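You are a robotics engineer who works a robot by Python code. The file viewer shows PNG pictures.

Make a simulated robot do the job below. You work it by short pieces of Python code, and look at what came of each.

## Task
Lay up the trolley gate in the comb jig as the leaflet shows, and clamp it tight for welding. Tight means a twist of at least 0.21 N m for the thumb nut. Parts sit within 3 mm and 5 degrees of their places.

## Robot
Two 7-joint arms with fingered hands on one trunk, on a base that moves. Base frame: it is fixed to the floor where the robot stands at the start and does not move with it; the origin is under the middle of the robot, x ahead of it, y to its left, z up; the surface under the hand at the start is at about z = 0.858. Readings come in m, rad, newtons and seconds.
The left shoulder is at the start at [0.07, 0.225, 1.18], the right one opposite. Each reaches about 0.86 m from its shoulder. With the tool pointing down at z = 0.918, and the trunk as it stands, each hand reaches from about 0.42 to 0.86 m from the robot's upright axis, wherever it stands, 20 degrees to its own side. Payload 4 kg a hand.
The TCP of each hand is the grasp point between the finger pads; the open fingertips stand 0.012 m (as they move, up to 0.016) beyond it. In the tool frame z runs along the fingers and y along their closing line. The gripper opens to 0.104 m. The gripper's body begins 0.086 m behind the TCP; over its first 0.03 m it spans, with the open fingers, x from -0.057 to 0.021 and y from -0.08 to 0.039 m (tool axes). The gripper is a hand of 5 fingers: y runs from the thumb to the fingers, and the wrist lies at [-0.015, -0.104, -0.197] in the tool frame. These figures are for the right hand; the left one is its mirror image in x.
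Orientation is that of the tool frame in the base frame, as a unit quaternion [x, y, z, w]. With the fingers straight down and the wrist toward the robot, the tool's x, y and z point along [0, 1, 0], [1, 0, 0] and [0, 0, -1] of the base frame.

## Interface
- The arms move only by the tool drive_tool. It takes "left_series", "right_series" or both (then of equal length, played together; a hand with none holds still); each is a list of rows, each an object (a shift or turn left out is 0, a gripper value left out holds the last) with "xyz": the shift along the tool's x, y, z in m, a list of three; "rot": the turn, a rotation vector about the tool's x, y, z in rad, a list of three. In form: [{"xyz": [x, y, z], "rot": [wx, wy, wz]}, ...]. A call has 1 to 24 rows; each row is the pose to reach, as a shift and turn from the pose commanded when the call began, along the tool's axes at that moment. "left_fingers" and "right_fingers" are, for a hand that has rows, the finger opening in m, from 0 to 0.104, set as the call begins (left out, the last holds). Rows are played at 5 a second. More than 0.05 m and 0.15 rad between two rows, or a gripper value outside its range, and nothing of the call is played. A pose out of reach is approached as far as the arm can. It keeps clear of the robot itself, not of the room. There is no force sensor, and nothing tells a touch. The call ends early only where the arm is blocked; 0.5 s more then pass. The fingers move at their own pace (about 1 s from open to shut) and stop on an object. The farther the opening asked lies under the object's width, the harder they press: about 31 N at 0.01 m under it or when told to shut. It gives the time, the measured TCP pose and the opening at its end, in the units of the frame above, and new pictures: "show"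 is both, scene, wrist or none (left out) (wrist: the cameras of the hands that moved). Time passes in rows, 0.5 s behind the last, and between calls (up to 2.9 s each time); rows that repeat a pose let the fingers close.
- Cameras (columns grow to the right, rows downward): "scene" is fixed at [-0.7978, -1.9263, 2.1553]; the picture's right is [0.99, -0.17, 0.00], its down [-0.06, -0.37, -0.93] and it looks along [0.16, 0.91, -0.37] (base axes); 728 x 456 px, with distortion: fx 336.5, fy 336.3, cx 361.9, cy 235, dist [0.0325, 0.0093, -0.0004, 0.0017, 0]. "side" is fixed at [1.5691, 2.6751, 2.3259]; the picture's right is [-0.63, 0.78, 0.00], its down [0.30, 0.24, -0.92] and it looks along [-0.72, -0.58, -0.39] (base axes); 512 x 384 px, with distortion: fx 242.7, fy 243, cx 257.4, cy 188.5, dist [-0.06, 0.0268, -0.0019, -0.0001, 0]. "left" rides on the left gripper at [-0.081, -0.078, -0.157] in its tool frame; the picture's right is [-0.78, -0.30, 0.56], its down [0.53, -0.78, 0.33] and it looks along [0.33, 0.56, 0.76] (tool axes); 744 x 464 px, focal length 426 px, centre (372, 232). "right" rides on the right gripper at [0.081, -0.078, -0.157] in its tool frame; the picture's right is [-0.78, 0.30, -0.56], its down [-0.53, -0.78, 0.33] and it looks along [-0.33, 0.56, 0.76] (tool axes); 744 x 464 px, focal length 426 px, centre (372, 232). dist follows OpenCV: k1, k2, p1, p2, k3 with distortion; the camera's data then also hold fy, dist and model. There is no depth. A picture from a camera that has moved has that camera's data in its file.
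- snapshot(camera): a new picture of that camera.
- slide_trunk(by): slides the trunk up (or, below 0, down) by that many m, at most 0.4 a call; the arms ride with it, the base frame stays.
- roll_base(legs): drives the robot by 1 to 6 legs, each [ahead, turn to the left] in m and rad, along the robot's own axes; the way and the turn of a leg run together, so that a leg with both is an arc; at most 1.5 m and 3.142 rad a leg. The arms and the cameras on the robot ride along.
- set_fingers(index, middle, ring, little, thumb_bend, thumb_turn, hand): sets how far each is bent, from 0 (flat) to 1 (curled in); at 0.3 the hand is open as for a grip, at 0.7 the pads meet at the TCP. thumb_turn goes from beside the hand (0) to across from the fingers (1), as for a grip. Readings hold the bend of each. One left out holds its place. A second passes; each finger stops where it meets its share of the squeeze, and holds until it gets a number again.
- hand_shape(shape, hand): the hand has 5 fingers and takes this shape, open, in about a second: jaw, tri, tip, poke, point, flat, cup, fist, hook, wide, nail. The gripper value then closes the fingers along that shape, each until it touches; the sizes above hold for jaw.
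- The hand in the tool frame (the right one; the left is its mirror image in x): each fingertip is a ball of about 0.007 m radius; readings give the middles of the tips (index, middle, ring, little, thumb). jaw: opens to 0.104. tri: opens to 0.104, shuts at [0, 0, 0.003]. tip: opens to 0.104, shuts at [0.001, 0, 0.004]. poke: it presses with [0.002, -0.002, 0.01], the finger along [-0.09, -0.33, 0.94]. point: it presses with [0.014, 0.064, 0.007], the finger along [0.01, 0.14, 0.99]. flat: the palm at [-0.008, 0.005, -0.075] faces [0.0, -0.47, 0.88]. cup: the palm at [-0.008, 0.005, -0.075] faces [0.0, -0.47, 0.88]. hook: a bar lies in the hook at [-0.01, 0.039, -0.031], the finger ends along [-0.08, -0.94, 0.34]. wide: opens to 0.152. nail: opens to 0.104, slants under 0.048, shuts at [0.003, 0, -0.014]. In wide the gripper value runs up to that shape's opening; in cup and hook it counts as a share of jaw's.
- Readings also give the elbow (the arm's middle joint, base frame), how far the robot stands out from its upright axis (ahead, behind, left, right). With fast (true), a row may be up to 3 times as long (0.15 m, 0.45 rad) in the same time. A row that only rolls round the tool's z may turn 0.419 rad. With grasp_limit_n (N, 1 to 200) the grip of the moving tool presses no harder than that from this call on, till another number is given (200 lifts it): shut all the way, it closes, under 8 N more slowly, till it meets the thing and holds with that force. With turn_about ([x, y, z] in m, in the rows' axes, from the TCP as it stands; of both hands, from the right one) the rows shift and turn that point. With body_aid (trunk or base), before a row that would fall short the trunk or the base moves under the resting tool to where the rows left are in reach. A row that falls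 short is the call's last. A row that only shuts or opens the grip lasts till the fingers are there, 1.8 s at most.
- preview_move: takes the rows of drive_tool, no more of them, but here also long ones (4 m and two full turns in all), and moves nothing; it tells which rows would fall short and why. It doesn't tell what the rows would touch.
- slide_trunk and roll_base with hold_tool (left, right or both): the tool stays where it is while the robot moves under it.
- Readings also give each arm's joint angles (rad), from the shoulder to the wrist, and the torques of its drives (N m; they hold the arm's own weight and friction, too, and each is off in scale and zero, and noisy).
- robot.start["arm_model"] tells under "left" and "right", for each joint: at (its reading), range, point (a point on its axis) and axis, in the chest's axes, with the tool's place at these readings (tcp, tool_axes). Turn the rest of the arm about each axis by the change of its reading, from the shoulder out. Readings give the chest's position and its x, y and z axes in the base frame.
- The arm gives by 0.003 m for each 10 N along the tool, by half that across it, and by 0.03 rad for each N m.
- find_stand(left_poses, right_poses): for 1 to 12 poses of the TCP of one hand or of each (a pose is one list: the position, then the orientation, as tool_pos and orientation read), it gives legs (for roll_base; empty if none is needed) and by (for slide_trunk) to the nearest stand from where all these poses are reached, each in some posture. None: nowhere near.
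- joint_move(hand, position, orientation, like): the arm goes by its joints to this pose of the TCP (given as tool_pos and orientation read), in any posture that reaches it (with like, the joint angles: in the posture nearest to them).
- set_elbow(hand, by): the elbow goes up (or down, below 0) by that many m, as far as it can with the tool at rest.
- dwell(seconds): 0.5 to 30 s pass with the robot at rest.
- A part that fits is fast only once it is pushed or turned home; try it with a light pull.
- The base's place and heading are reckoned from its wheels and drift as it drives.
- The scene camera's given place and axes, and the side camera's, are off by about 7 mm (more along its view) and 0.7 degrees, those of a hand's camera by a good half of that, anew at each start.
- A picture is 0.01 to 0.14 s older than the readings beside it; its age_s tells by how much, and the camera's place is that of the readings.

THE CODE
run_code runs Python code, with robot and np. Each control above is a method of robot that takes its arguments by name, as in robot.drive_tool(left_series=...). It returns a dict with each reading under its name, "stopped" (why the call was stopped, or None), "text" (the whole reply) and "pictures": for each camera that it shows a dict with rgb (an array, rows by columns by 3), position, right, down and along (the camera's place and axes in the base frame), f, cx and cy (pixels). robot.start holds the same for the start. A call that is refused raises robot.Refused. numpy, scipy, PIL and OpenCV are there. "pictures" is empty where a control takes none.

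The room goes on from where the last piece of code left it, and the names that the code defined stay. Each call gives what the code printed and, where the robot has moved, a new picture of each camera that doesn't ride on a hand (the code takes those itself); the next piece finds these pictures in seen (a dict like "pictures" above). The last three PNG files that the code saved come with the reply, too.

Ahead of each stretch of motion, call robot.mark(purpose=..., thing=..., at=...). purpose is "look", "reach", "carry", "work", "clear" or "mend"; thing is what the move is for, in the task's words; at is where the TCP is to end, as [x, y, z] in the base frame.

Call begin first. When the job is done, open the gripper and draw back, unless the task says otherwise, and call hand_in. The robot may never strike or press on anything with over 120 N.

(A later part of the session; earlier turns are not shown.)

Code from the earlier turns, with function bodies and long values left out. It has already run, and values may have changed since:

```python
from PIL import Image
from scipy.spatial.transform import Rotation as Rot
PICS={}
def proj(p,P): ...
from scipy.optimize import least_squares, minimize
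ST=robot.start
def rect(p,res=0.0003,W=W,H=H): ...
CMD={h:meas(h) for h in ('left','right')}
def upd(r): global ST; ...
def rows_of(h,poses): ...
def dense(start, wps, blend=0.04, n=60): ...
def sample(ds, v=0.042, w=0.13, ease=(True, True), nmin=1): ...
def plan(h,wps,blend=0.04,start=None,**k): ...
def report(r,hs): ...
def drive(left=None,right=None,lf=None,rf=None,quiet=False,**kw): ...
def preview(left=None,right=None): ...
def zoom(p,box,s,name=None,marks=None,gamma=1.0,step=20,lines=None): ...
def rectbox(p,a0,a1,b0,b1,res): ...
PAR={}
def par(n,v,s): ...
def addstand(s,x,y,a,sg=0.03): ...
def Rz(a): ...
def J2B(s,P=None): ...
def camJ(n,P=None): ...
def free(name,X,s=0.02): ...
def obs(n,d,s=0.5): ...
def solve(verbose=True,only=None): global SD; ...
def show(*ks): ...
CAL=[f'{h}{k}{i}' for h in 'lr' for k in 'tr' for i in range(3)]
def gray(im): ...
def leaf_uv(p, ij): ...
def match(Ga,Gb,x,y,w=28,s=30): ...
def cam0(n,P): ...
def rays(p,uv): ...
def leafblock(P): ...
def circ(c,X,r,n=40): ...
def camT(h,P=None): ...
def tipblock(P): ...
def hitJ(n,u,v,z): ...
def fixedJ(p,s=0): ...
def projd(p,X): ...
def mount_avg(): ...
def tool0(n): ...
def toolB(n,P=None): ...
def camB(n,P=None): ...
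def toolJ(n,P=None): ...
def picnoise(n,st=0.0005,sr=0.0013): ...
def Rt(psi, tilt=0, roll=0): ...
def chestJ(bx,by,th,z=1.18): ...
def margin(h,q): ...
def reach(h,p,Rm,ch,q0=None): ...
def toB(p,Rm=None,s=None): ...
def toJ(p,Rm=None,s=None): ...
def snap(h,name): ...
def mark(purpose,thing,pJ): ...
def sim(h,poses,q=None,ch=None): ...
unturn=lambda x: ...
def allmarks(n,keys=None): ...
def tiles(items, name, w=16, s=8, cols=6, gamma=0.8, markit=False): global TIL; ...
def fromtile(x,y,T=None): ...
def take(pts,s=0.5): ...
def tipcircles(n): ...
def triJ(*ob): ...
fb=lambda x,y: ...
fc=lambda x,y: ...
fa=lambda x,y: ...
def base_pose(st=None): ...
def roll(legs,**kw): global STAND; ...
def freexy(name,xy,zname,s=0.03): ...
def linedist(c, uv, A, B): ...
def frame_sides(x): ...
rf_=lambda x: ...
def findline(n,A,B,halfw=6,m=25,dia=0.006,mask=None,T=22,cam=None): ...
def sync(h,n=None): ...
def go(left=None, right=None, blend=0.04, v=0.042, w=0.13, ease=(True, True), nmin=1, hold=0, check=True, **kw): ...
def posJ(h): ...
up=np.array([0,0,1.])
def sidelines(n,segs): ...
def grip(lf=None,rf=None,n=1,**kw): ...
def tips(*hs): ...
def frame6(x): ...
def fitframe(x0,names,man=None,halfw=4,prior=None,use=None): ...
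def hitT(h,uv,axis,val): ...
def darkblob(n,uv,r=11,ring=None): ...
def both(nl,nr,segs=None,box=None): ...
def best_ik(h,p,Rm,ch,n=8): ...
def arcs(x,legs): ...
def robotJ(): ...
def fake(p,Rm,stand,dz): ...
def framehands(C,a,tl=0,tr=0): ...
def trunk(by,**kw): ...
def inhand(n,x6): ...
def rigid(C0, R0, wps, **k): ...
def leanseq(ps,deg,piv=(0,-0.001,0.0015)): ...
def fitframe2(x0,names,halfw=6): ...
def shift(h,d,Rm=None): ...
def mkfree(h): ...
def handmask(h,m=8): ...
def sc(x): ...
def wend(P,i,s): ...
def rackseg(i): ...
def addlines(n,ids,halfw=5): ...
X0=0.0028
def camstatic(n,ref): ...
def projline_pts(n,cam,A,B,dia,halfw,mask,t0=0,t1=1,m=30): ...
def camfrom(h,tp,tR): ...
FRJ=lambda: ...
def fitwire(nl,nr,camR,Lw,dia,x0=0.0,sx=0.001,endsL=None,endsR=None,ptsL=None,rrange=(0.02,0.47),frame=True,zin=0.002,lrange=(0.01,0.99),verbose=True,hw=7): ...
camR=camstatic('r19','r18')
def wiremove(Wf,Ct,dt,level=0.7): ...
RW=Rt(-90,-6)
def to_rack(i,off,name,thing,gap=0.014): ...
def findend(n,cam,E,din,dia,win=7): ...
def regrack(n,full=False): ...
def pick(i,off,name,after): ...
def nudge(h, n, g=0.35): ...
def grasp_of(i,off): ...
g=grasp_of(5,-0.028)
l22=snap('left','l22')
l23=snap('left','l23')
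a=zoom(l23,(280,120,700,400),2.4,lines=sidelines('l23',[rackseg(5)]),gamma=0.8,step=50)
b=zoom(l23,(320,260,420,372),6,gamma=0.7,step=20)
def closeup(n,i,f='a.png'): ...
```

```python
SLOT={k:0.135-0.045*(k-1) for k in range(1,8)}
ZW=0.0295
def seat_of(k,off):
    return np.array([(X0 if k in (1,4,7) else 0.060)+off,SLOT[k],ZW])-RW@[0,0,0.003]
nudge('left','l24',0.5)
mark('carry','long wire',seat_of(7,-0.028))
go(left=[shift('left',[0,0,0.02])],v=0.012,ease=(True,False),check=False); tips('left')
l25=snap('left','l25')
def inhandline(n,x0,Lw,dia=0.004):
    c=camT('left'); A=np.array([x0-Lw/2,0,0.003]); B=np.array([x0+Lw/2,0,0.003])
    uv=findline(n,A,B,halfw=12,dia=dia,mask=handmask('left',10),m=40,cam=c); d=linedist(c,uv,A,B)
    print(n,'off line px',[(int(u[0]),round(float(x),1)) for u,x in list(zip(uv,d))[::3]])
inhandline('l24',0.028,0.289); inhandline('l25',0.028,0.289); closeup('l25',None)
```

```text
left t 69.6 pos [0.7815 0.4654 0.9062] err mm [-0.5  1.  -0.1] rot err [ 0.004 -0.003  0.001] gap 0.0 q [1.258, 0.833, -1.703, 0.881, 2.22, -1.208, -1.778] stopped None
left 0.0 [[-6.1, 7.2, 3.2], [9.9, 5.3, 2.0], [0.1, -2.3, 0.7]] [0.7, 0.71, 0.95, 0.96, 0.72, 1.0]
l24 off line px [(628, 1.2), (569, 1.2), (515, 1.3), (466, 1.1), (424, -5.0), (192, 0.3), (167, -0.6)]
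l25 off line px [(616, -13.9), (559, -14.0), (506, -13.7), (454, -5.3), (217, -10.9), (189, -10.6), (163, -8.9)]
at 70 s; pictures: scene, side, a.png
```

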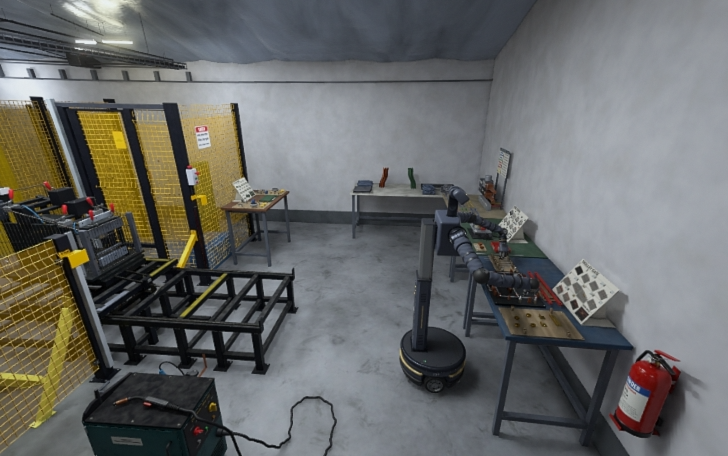

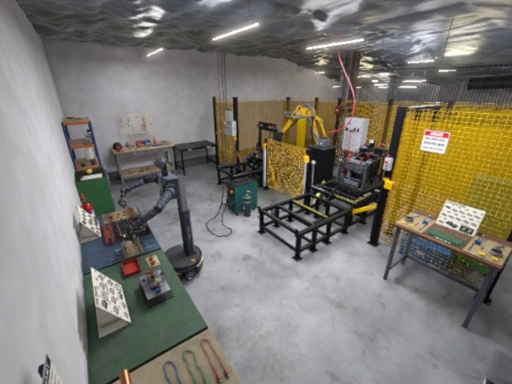

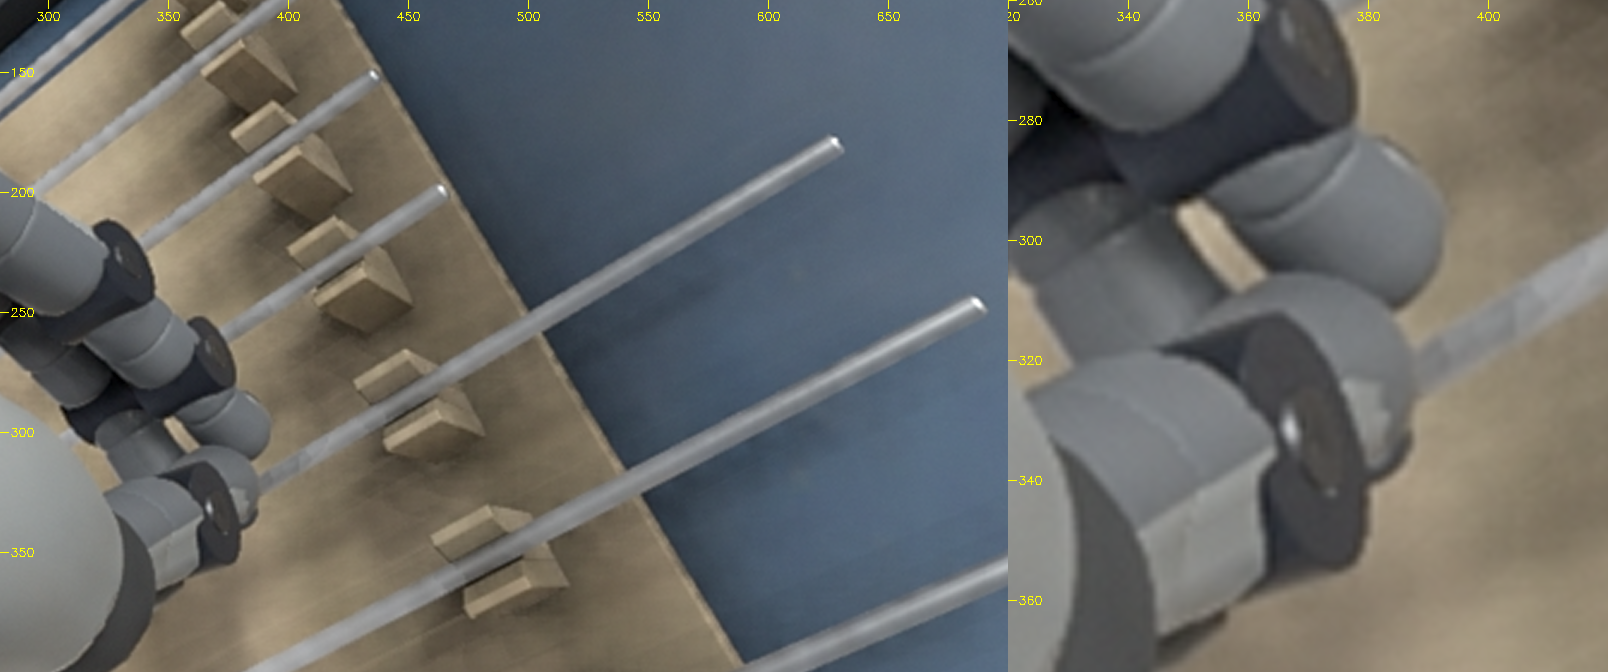

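```python
regrack('l25'); c=camJ('l25'); A,B=rackseg(5)
e=findend('l25',c,A,np.array([1.,0,0]),0.004); E=hitJ('l25',*e,PAR['wz']); print(e,E,A,toolJ('l25')[0])
nudge('left','l25',0.4)
ZG=0.0013
g=np.array([E[0]+PAR['lL']/2,A[1],A[2]])-RW@[0,0,ZG]; print(g)
mark('mend','long wire',g)
go(left=[(g+[-0.005,0,0.02],RW),(g,RW)],v=0.011,lf=0.013,blend=0.01,hold=1,check=False); tips('left')
l26=snap('left','l26'); regrack('l26'); print(toolJ('l26')[0]); closeup('l26',5)
```

```text
l25 n 5 rms 0.55 []
[(1, 13), (2, 14), (3, 8), (4, 8), (6, 25), (7, 10)] ['w1n', 'w2n', 'w3n', 'w4n', 'w6n']
l25_t0=0.6±0.2, l25_t1=-0.6±0.1, l25_t2=1.2±0.2, l25_r0=-2.7±1.2, l25_r1=-0.4±1.3, l25_r2=-0.8±1.0
[628.6924 179.5818] [-0.0813  0.4143  0.0161] [-0.0818  0.4142  0.0161] [0.0353 0.415  0.0401]
[0.0633 0.4141 0.0174]
left t 71.5 pos [0.8106 0.459  0.885 ] err mm [1.7 1.9 0.8] rot err [-0.008 -0.003  0.002] gap 0.013 q [1.204, 0.649, -1.648, 0.536, 2.246, -1.3, -1.916] stopped None
left 0.013 [[-8.4, 13.8, 3.9], [8.7, 10.6, 3.2], [-0.1, -15.3, 3.1]] [0.65, 0.67, 0.95, 0.96, 0.65, 1.0]
l26 n 3 rms 0.54 []
[(1, 25), (2, 22), (3, 17), (4, 13), (6, 18), (7, 8)] ['w2n', 'w3n', 'w4n']
l26_t0=-1.3±0.2, l26_t1=-1.1±0.1, l26_t2=0.9±0.2, l26_r0=-0.4±1.2, l26_r1=0.3±1.2, l26_r2=-0.3±1.0
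[0.0636 0.4153 0.0188]
at 71 s; pictures: scene, side, a.png
```

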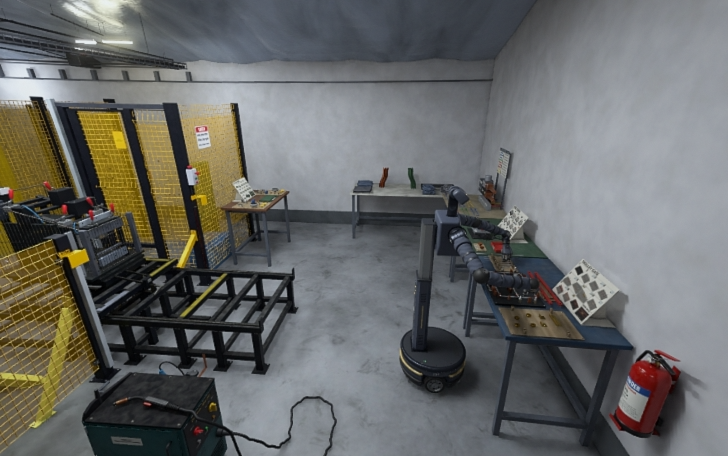

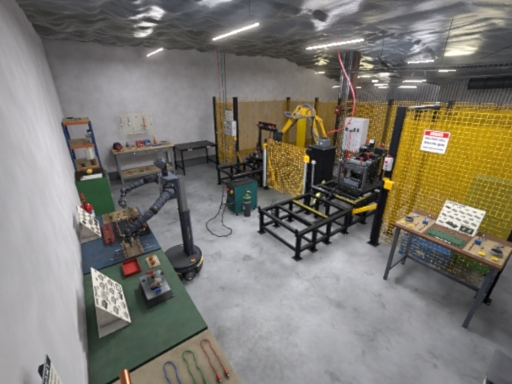

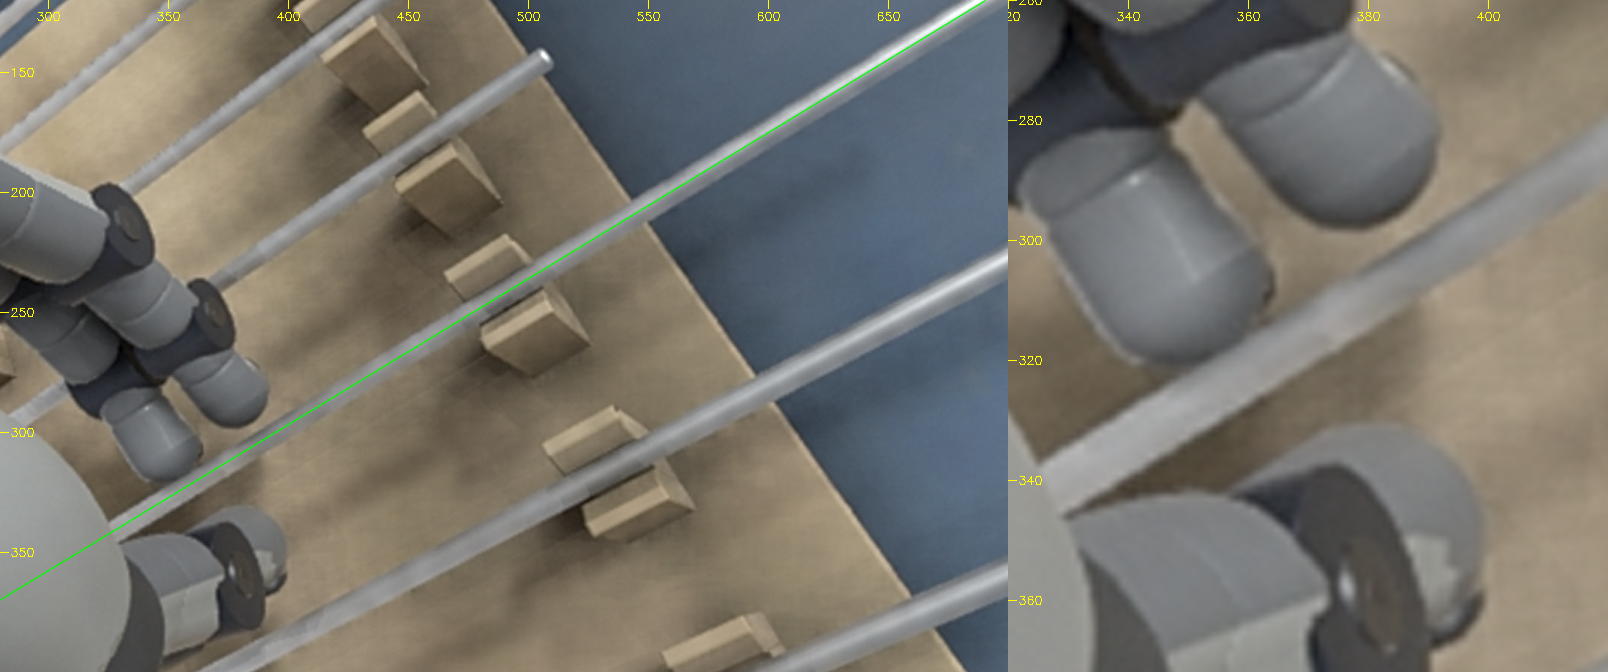

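```python
solve(False); show('wx','wy','wz','wp','jz','jx2','jy2','ja2'); show(*CAL)
def wire_in_hand(n,i,dx=0):
    tp,tR=toolJ(n); A,B=rackseg(i); return tR.T@((A+B)/2+[dx,0,0]-tp)*1000
for n in ('l21','l24','l26'): print(n,wire_in_hand(n,5))
wi=wire_in_hand('l26',5)
go(left=[shift('left',RW@[0,(wi[1]+0.3)/1000,wi[2]/1000-0.0013])],check=False)
upd(robot.set_fingers(index=0.72,middle=0.715,thumb_bend=0.71,hand='left')); tips('left'); report(ST,['left'])
l27=snap('left','l27'); regrack('l27'); print(wire_in_hand('l27',5)); closeup('l27',5)
```

```text
wx=63.1±0.4, wy=287.0±0.3, wz=15.7±0.6, wp=32.0±0.1, jz=866.5±0.6, jx2=640.7±0.4, jy2=73.5±0.3, ja2=-261.0±0.9
lt0=1.4±0.4, lt1=-1.1±0.4, lt2=5.9±0.5, lr0=4.1±1.3, lr1=12.1±1.1, lr2=1.3±1.0, rt0=-0.3±0.4, rt1=-2.5±0.4, rt2=0.9±0.5, rr0=5.5±1.1, rr1=5.4±1.1, rr2=3.9±0.8
l21 [28.8405  0.1358  1.2026]
l24 [26.8073  0.7999  3.8529]
l26 [-0.7541  1.488   2.8369]
left t 72.2 pos [0.8102 0.4588 0.8846] err mm [1.7 3.3 2.1] rot err [-0.011 -0.005  0.002] gap 0.0131 q [1.201, 0.649, -1.646, 0.538, 2.246, -1.297, -1.916] stopped None
left 0.0018 [[-6.9, 7.6, 3.1], [8.9, 8.1, 2.0], [-0.8, -6.9, 4.1]] [0.7, 0.7, 0.95, 0.96, 0.7, 1.0]
left t 73.5 pos [0.811  0.4575 0.8831] err mm [2.5 2.  0.6] rot err [-0.006 -0.004  0.002] gap 0.0018 q [1.199, 0.646, -1.648, 0.534, 2.244, -1.297, -1.915] stopped None
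l27 n 3 rms 0.47 []
[(1, 25), (2, 21), (3, 15), (4, 13), (6, 21), (7, 8)] ['w2n', 'w3n', 'w4n']
l27_t0=-1.0±0.2, l27_t1=-0.0±0.1, l27_t2=0.1±0.2, l27_r0=0.2±1.2, l27_r1=0.1±1.2, l27_r2=-0.0±1.0
[-0.7711  0.2358  0.2912]
at 74 s; pictures: scene, side, a.png
```

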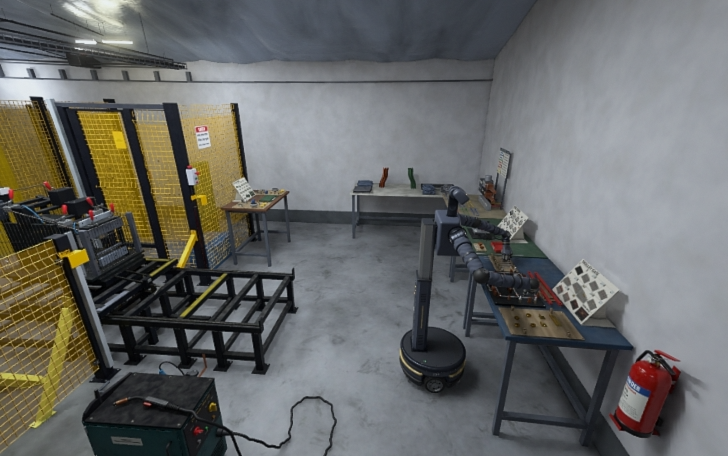

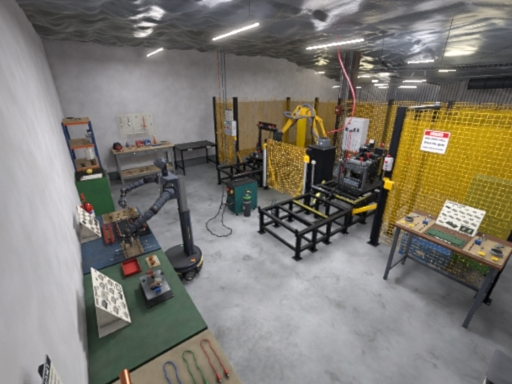

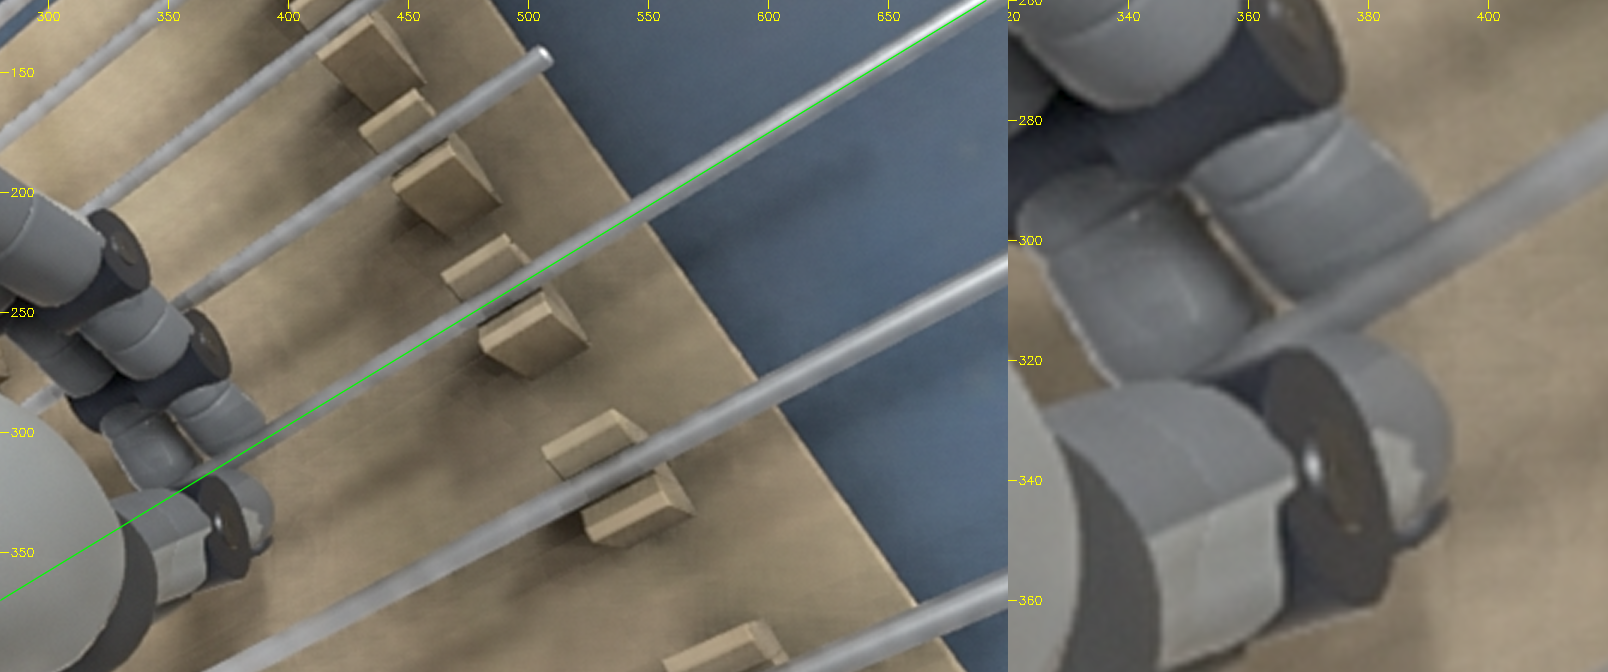

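```python
def seat_of(k,off=0,zin=0.0005):
    return np.array([(X0 if k in (1,4,7) else 0.060)+off,SLOT[k],ZW])-RW@[0,0,zin]
nudge('left','l27',0.5)
mark('carry','long wire',seat_of(7)+0.008*up)
go(left=[shift('left',[0,0,0.022])],v=0.012,ease=(True,False),check=False); tips('left')
l28=snap('left','l28')
def inhandline(n,x0,Lw,dia=0.004,z=0.0005):
    c=camT('left'); A=np.array([x0-Lw/2,0,z]); B=np.array([x0+Lw/2,0,z])
    uv=findline(n,A,B,halfw=12,dia=dia,mask=handmask('left',10),m=40,cam=c); d=linedist(c,uv,A,B)
    print(n,'off line px',[(int(u[0]),round(float(x),1)) for u,x in list(zip(uv,d))[::3]])
inhandline('l27',0,0.289); inhandline('l28',0,0.289); closeup('l28',None)
```

```text
left t 74.7 pos [0.8101 0.4579 0.904 ] err mm [ 1.2  1.2 -0.5] rot err [ 0.001 -0.001  0.001] gap 0.0002 q [1.253, 0.689, -1.7, 0.623, 2.265, -1.288, -1.869] stopped None
left 0.0002 [[-6.0, 6.2, 3.5], [8.8, 10.3, 2.9], [0.4, -7.6, 3.3]] [0.71, 0.68, 0.95, 0.96, 0.71, 1.0]
l27 off line px [(712, 0.9), (645, 1.1), (583, 1.0), (528, 1.0), (480, -5.0), (430, 0.7), (195, 0.7), (169, -0.2)]
l28 off line px [(541, 10.5), (437, -13.3)]
at 75 s; pictures: scene, side, a.png
```

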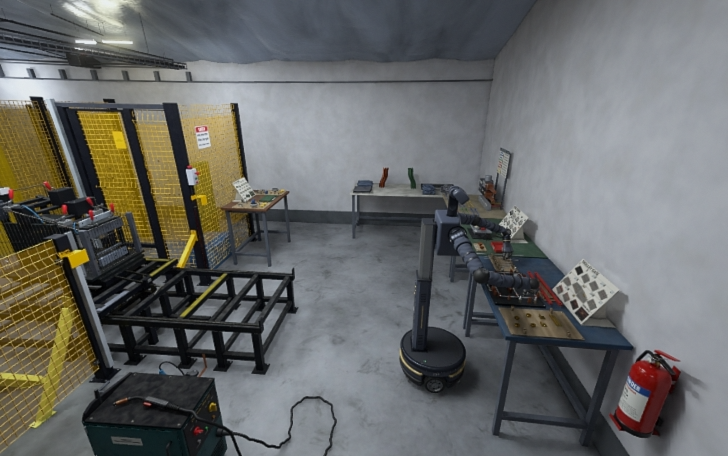

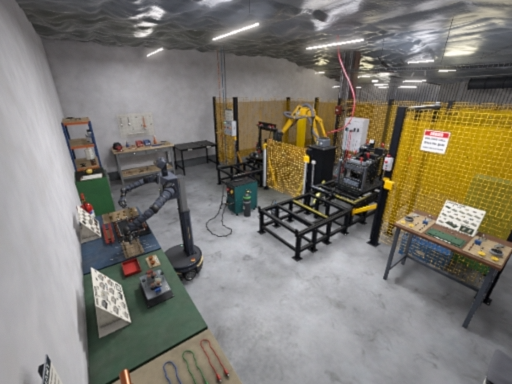

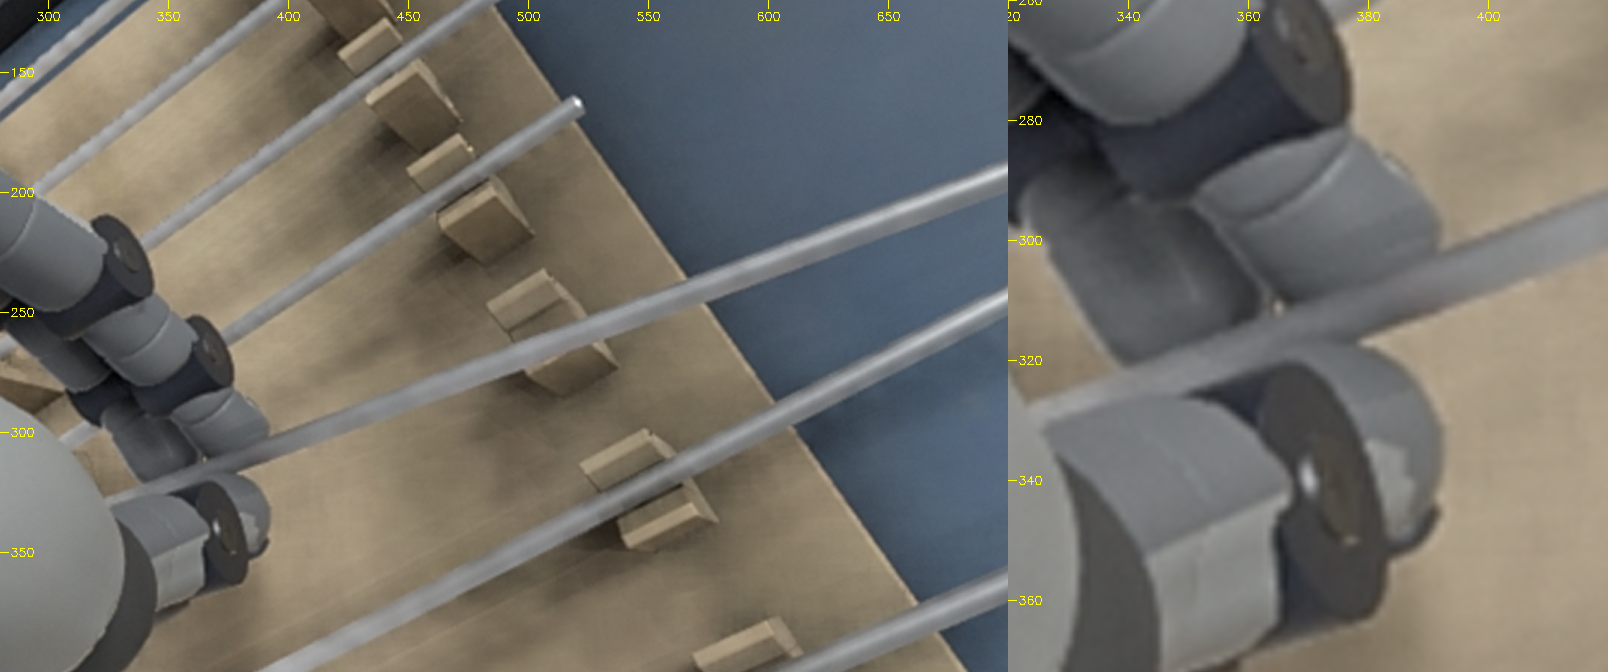

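```python
c=camT('left')
def plane_dirs(uv1,uv2):
    n_=np.cross(rays(c,np.array(uv1,float)),rays(c,np.array(uv2,float))); n_/=np.linalg.norm(n_)
    for pitch in (-0.15,-0.075,0,0.075,0.15): print('pitch',pitch,'yaw',round(-(n_[0]+n_[2]*pitch)/n_[1],3))
    print('at x=0: z for y',[(y,round(1000*((n_@c['position'])-n_[1]*y)/n_[2],1)) for y in (-0.001,0,0.001)])
plane_dirs((400,303.2),(700,193))
zoom(l28,(0,0,744,464),2.1,'a.png',gamma=0.8,step=50);
```

```text
pitch -0.15 yaw 0.131
pitch -0.075 yaw 0.16
pitch 0 yaw 0.19
pitch 0.075 yaw 0.219
pitch 0.15 yaw 0.248
at x=0: z for y [(-0.001, np.float64(-4.7)), (0, np.float64(-2.2)), (0.001, np.float64(0.4))]
at 75 s; pictures: a.png
```

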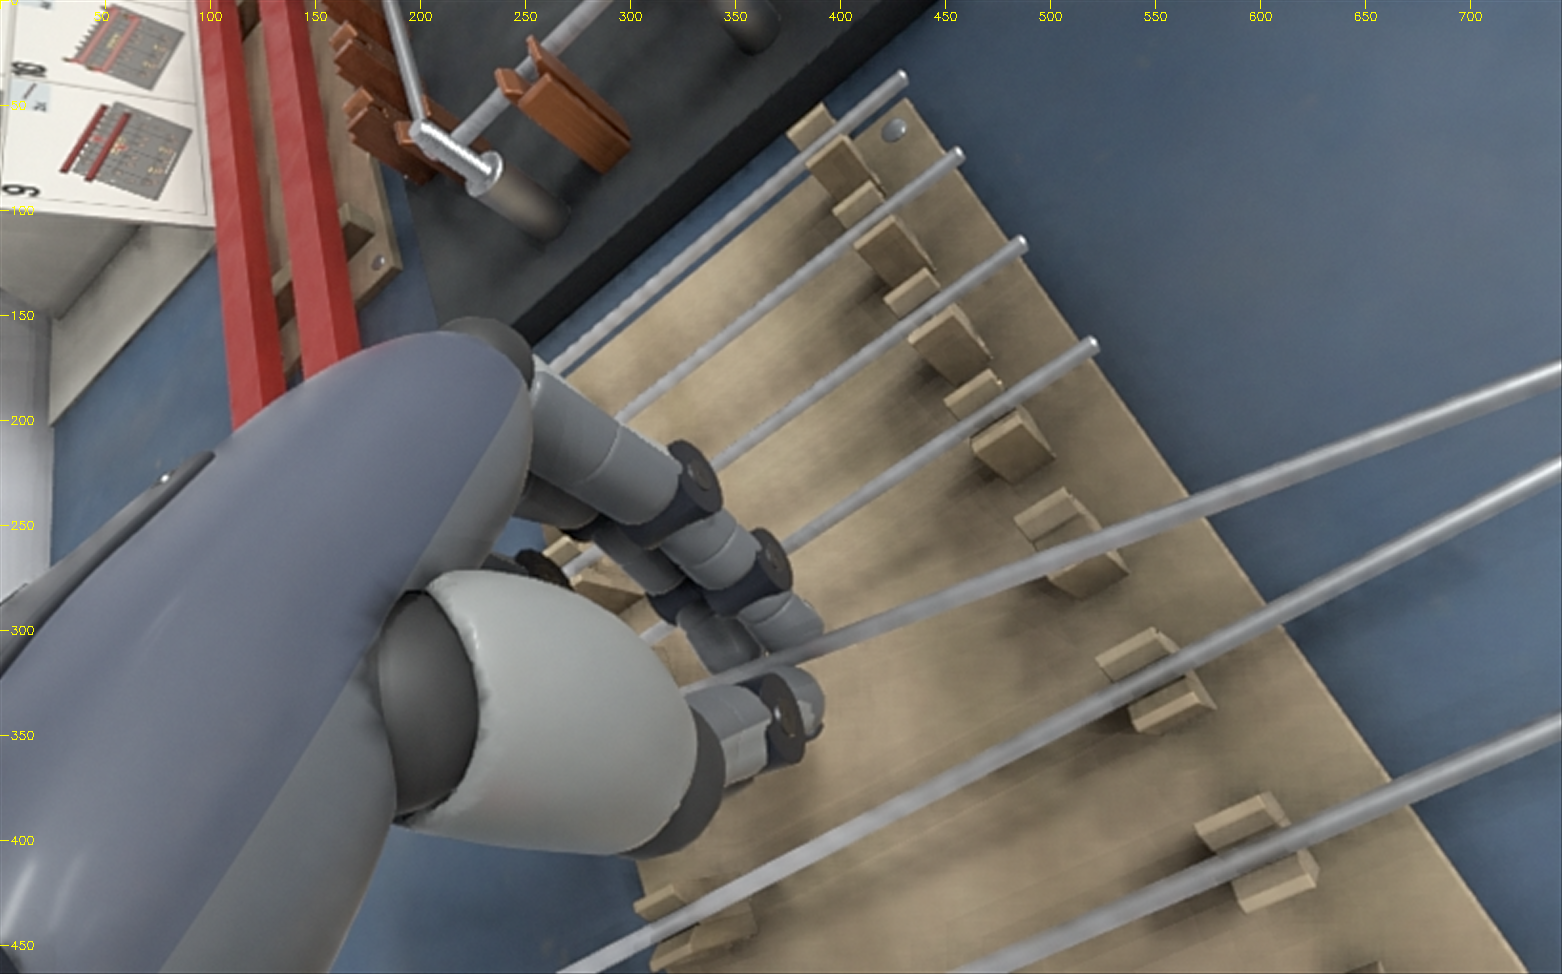

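```python
R5=Rz(0.19)@RW; s5=seat_of(7)
p,Rm=toJ(*CMD['left'])
go(left=[(p+[0,-0.01,0.065],Rm),(s5+[0,0.03,0.07],R5),(s5+0.04*up,R5)],blend=0.03,v=0.036,ease=(False,True)); tips('left')
l29=snap('left','l29'); r23=snap('right','r23'); print(toolJ('l29')[0])
seg=[(np.array([X0-0.1446,-0.135,ZW+0.04]),np.array([X0+0.1446,-0.135,ZW+0.04]))]
zoom(l29,(0,0,744,464),2.1,'a.png',marks=list(allmarks('l29').values()),lines=sidelines('l29',seg),gamma=0.8,step=50)
zoom(r23,(0,0,480,320),3.2,'b.png',lines=sidelines('r18',seg),gamma=0.8,step=50);
```

```text
left t 78.9 pos [ 0.6089 -0.057   0.9353] err mm [ 0.4  0.7 -1.2] rot err [-0.001  0.002 -0.001] gap 0.0 q [1.388, -0.079, -1.88, 1.084, 1.716, -0.703, -0.318] stopped None
left 0.0 [[-5.2, 3.1, 2.4], [9.7, 8.9, 3.4], [-0.4, -5.7, 4.2]] [0.72, 0.69, 0.95, 0.96, 0.7, 1.0]
[ 0.0045 -0.1347  0.0686]
at 79 s; pictures: scene, side, a.png, b.png
```

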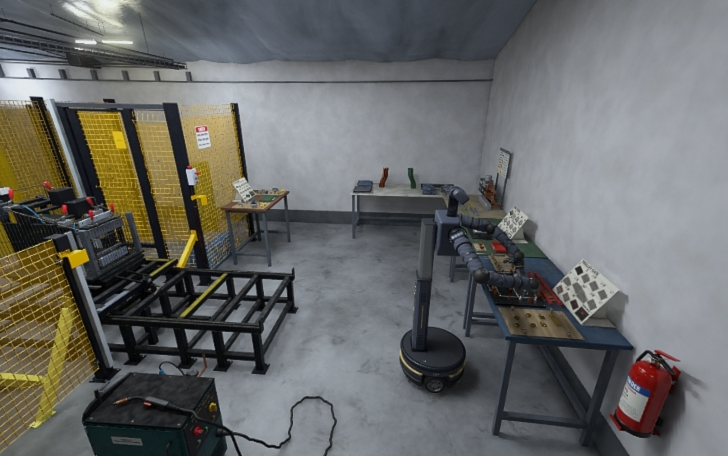

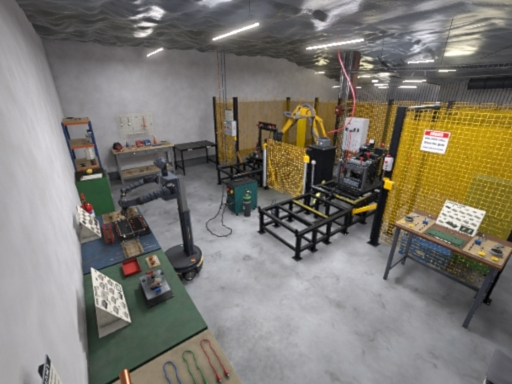

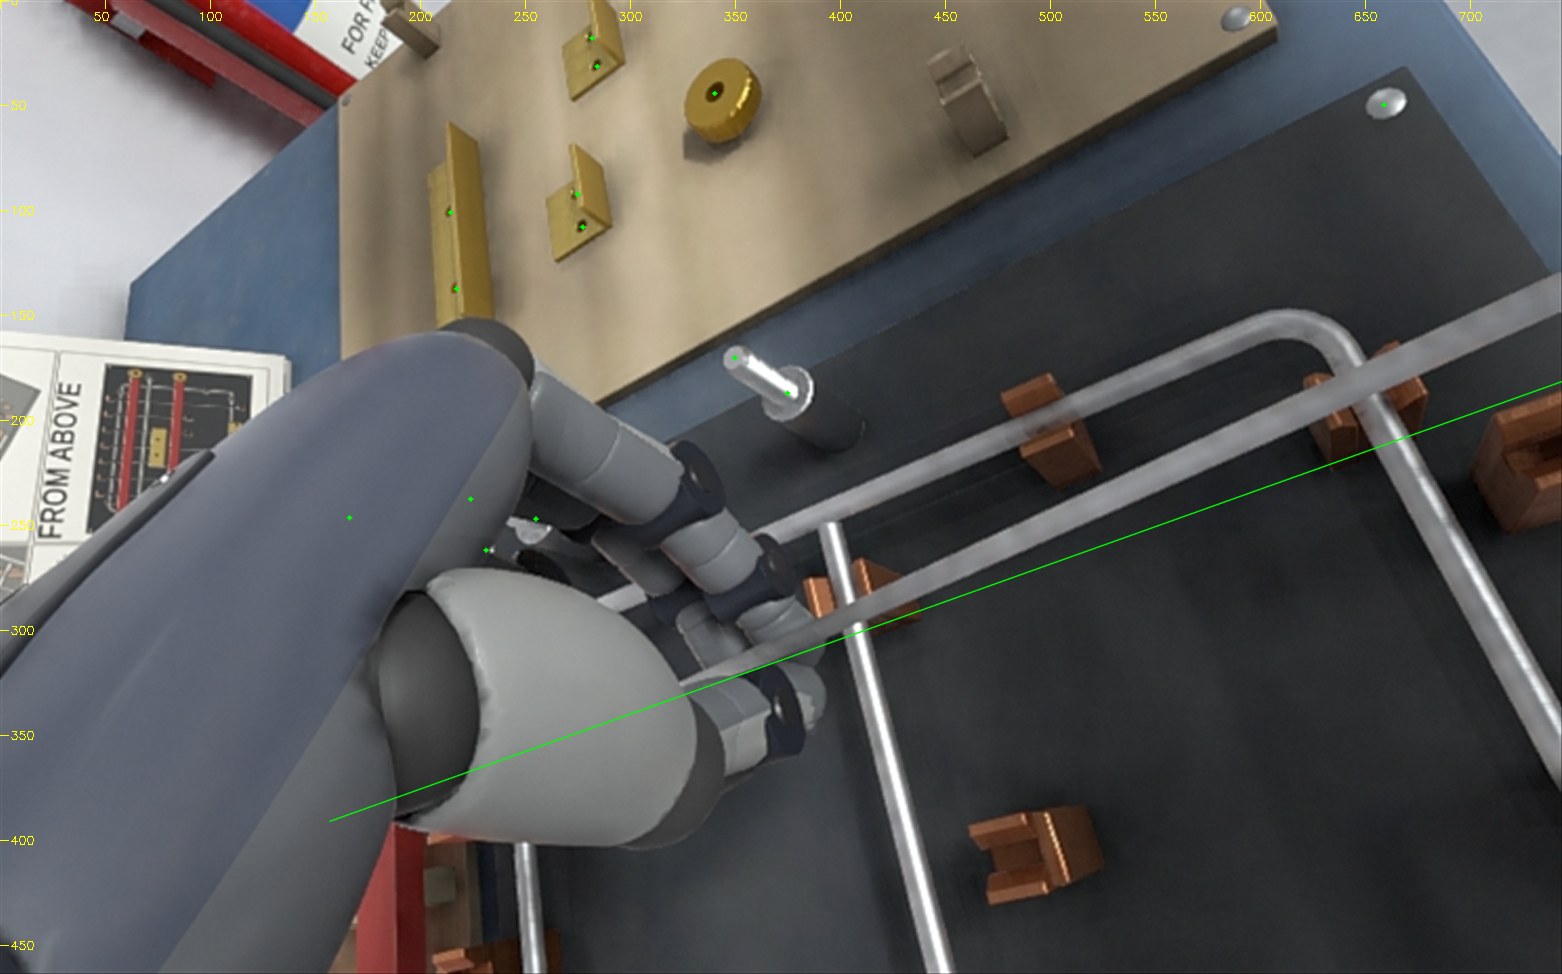

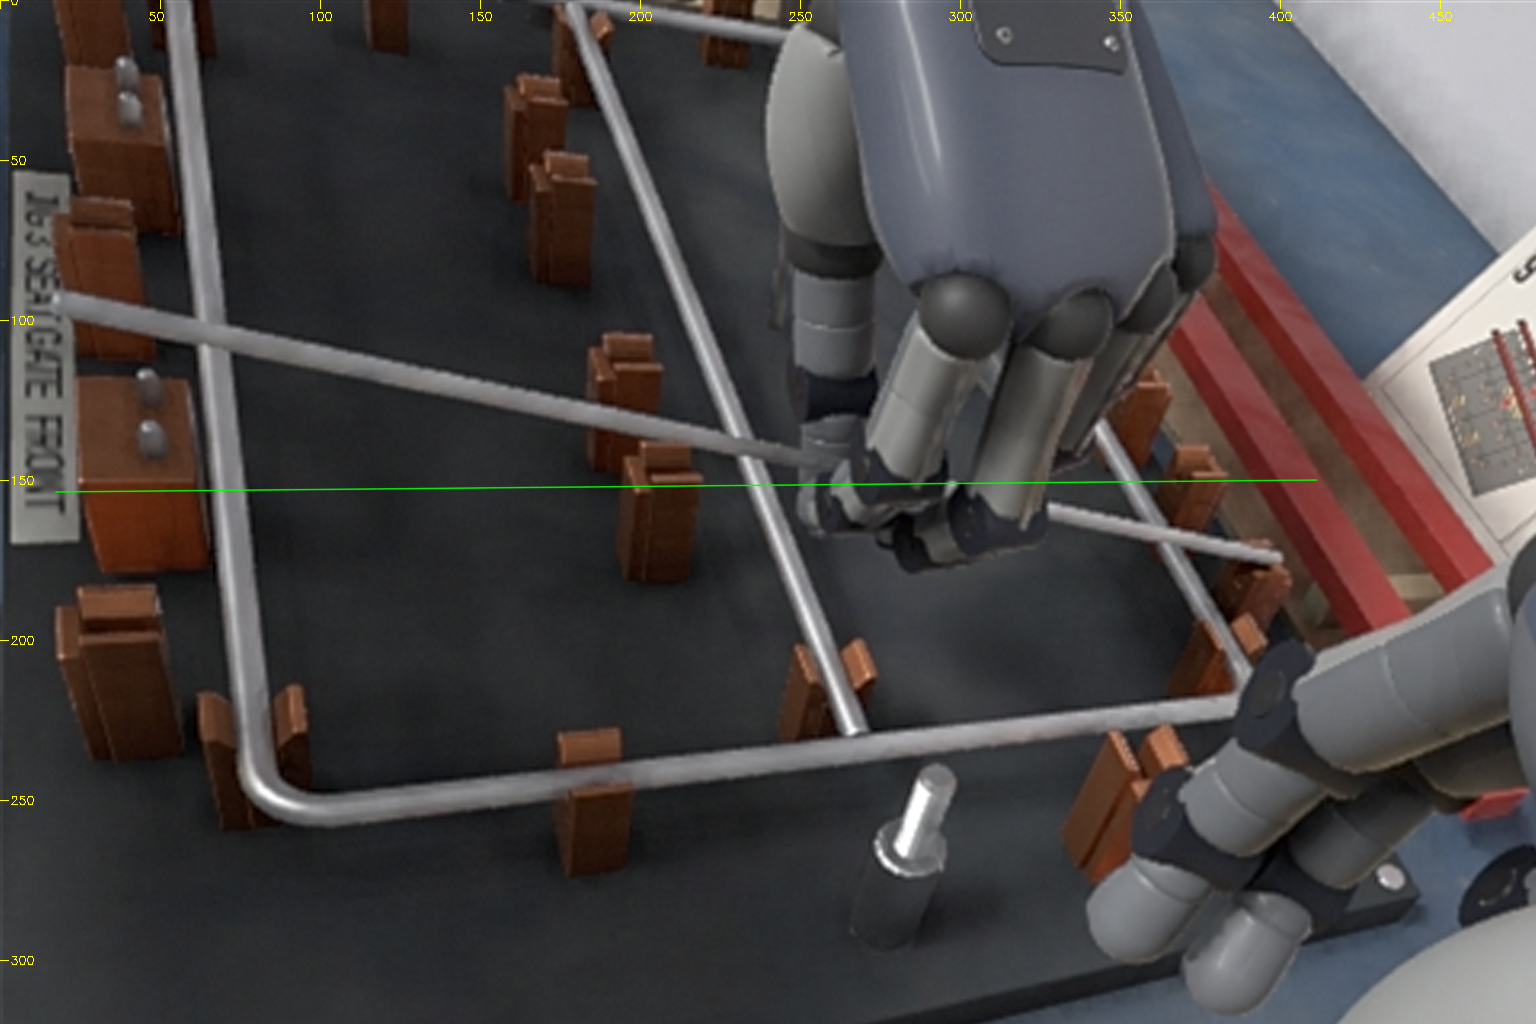

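```python
def fitwire2(nl,camR,Lw,eR,lineL,lineR=None,ptsL=None,x0=None,sx=0.01):
    """free wire pose from: ends in right picture {sign: uv}, points on it in the left picture (and right); hand pose nuisance"""
    tp0,tR0=toolJ(nl)
    def model(x):
        tR=Rot.from_rotvec(x[3:6]).as_matrix()@tR0; tp=tp0+x[:3]
        C=tp+tR@x[6:9]; d=tR@np.array([1,x[9],x[10]]); d/=np.linalg.norm(d)
        return tp,tR,C-d*Lw/2,C+d*Lw/2
    xp=np.r_[np.zeros(6),0,0,-0.004,0,0]; sg=np.r_[[0.0008]*3,[0.0018]*3,sx,0.003,0.006,0.3,0.3]
    def rr(x):
        tp,tR,A,B=model(x); cl=camfrom('left',tp,tR); e=[(x-xp)/sg,linedist(cl,np.array(lineL,float),A,B)/0.7]
        for k_,uv in eR.items(): e.append((proj(camR,A if k_<0 else B)-uv)/0.7)
        if lineR is not None: e.append(linedist(camR,np.array(lineR,float),A,B)/0.7)
        for X,uv in (ptsL or []): e.append((proj(cl,np.array(X))-uv)/0.8)
        return np.concatenate(e)
    s=least_squares(rr,xp,x_scale=sg); tp,tR,A,B=model(s.x)
    print('cost',round(s.cost,1),'in hand',(s.x[6:]*1000).round(1),'A',(A*1000).round(1),'B',(B*1000).round(1),'C',((A+B)*500).round(1))
    return dict(tp=tp,tR=tR,A=A,B=B,x=s.x)
Wf=fitwire2('l29',camR,0.2892,{-1:(17.5,93.5),1:(400,174)},[(1540/2.1,300/2.1),(1100/2.1,493/2.1),(760/2.1,650/2.1)])
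```

```text
cost 3.4 in hand [  0.6   1.4  -7.3 230.7 222.9] A [-135.  -134.4  109.8] B [ 146.  -138.6   41.6] C [   5.5 -136.5   75.7]
at 79 s; pictures: none, as the robot has not moved
```

```python
import inspect
snap('left','l30'); snap('right','r24')
zoom(PICS['l30'],(0,0,744,464),2,'a.png',gamma=0.8,step=50)
zoom(PICS['r24'],(0,0,744,464),2,'b.png',gamma=0.8,step=50)
tips('left')
```

```text
left 0.0 [[-5.2, 3.1, 2.4], [9.7, 8.9, 3.4], [-0.4, -5.7, 4.2]] [0.72, 0.69, 0.95, 0.96, 0.7, 1.0]
at 79 s; pictures: a.png, b.png
```

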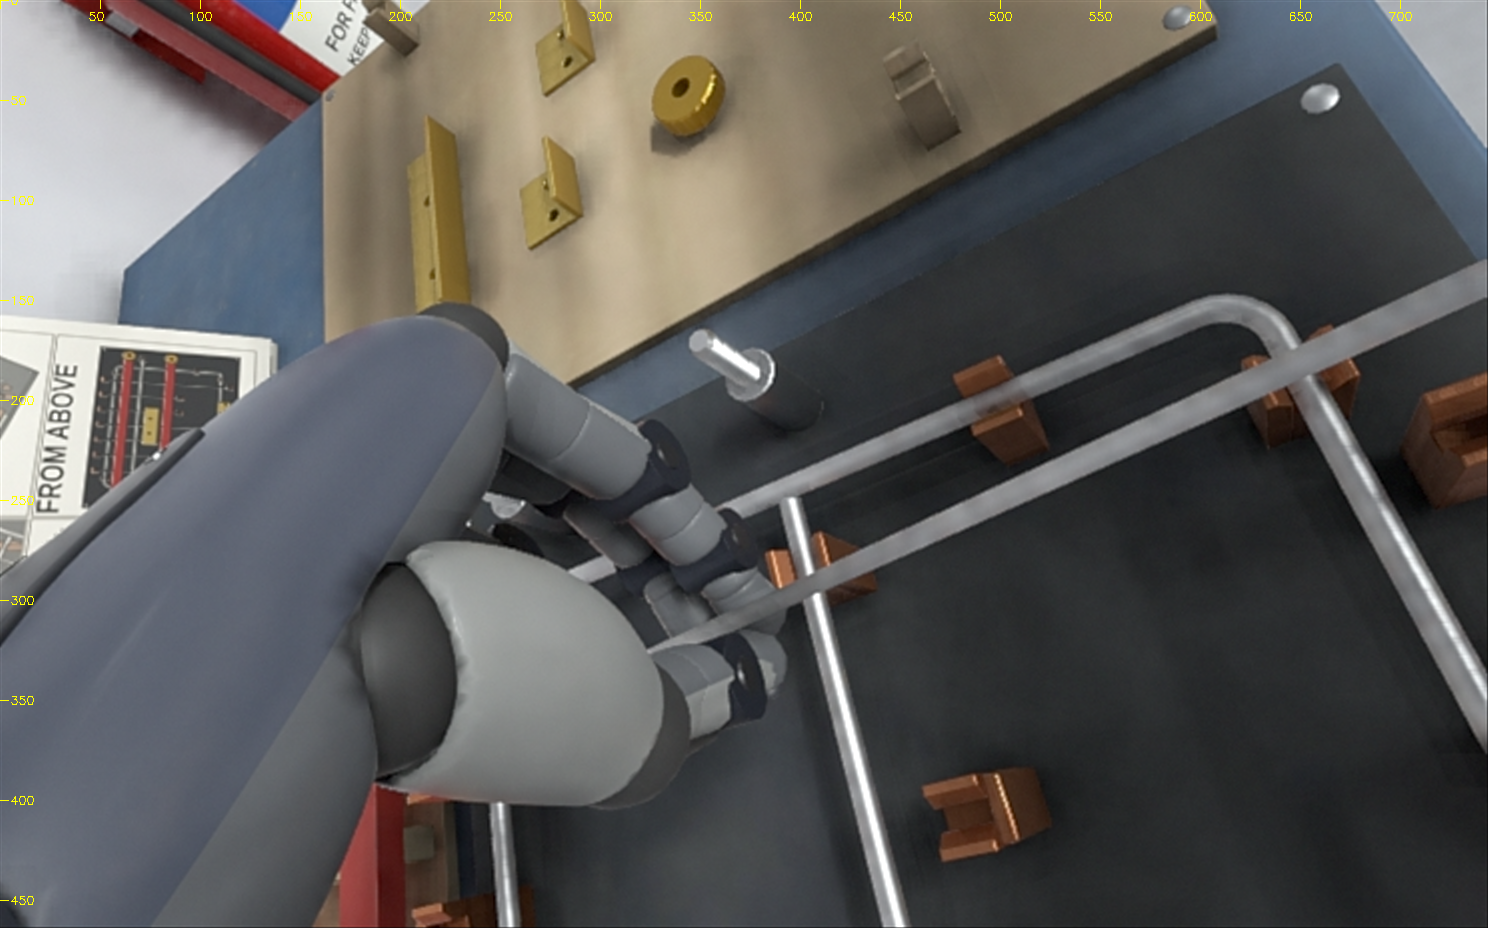

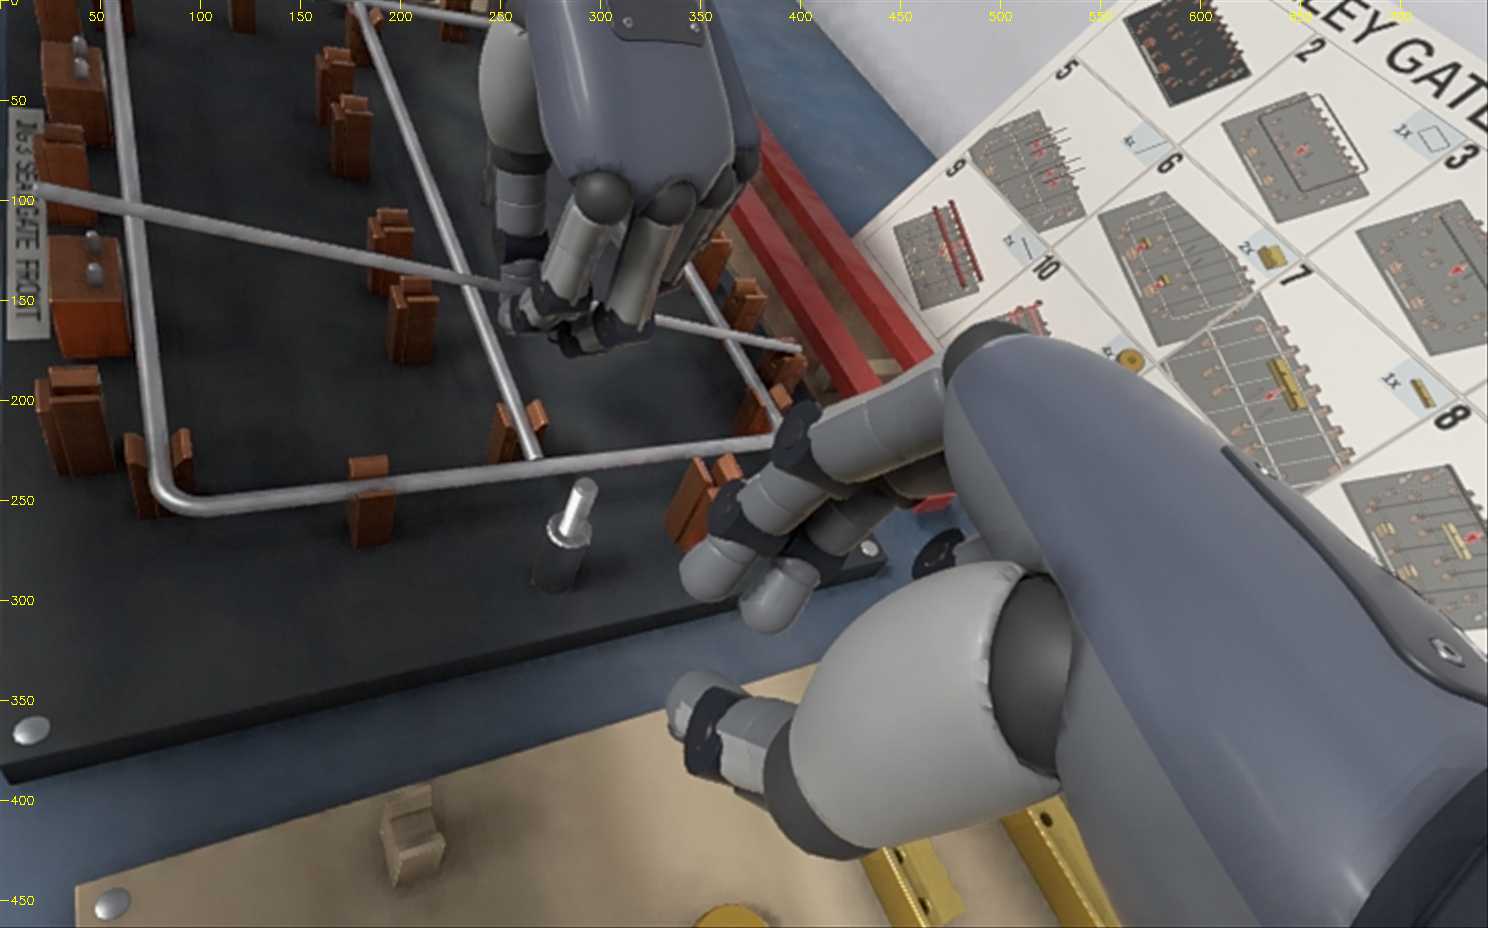

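```python
zoom(PICS['r24'],(330,130,430,230),9,'a.png',gamma=0.7,step=10)
zoom(PICS['r24'],(230,110,350,200),9,'b.png',gamma=0.7,step=10)
zoom(PICS['l30'],(280,230,430,380),6,'c.png',gamma=0.7,step=10)
print(toJ(*CMD['left']), toolJ('l30'))
print(Wf)
```

```text
(array([ 0.0028, -0.1351,  0.07  ]), array([[ 0.982 ,  0.1878, -0.0197],
       [ 0.1889, -0.9766,  0.1026],
       [ 0.    , -0.1045, -0.9945]])) (array([ 0.0045, -0.1347,  0.0686]), array([[ 0.9823,  0.1863, -0.0212],
       [ 0.1875, -0.9771,  0.101 ],
       [-0.0019, -0.1032, -0.9947]]))
{'tp': array([ 0.0045, -0.1345,  0.0685]), 'tR': array([[ 0.9823,  0.1864, -0.0213],
       [ 0.1876, -0.977 ,  0.101 ],
       [-0.002 , -0.1032, -0.9947]]), 'A': array([-0.135 , -0.1344,  0.1098]), 'B': array([ 0.146 , -0.1386,  0.0416]), 'x': array([ 0.    ,  0.0002, -0.    ,  0.    ,  0.    ,  0.0001,  0.0006,  0.0014, -0.0073,  0.2307,  0.2229])}
at 79 s; pictures: a.png, b.png, c.png
```

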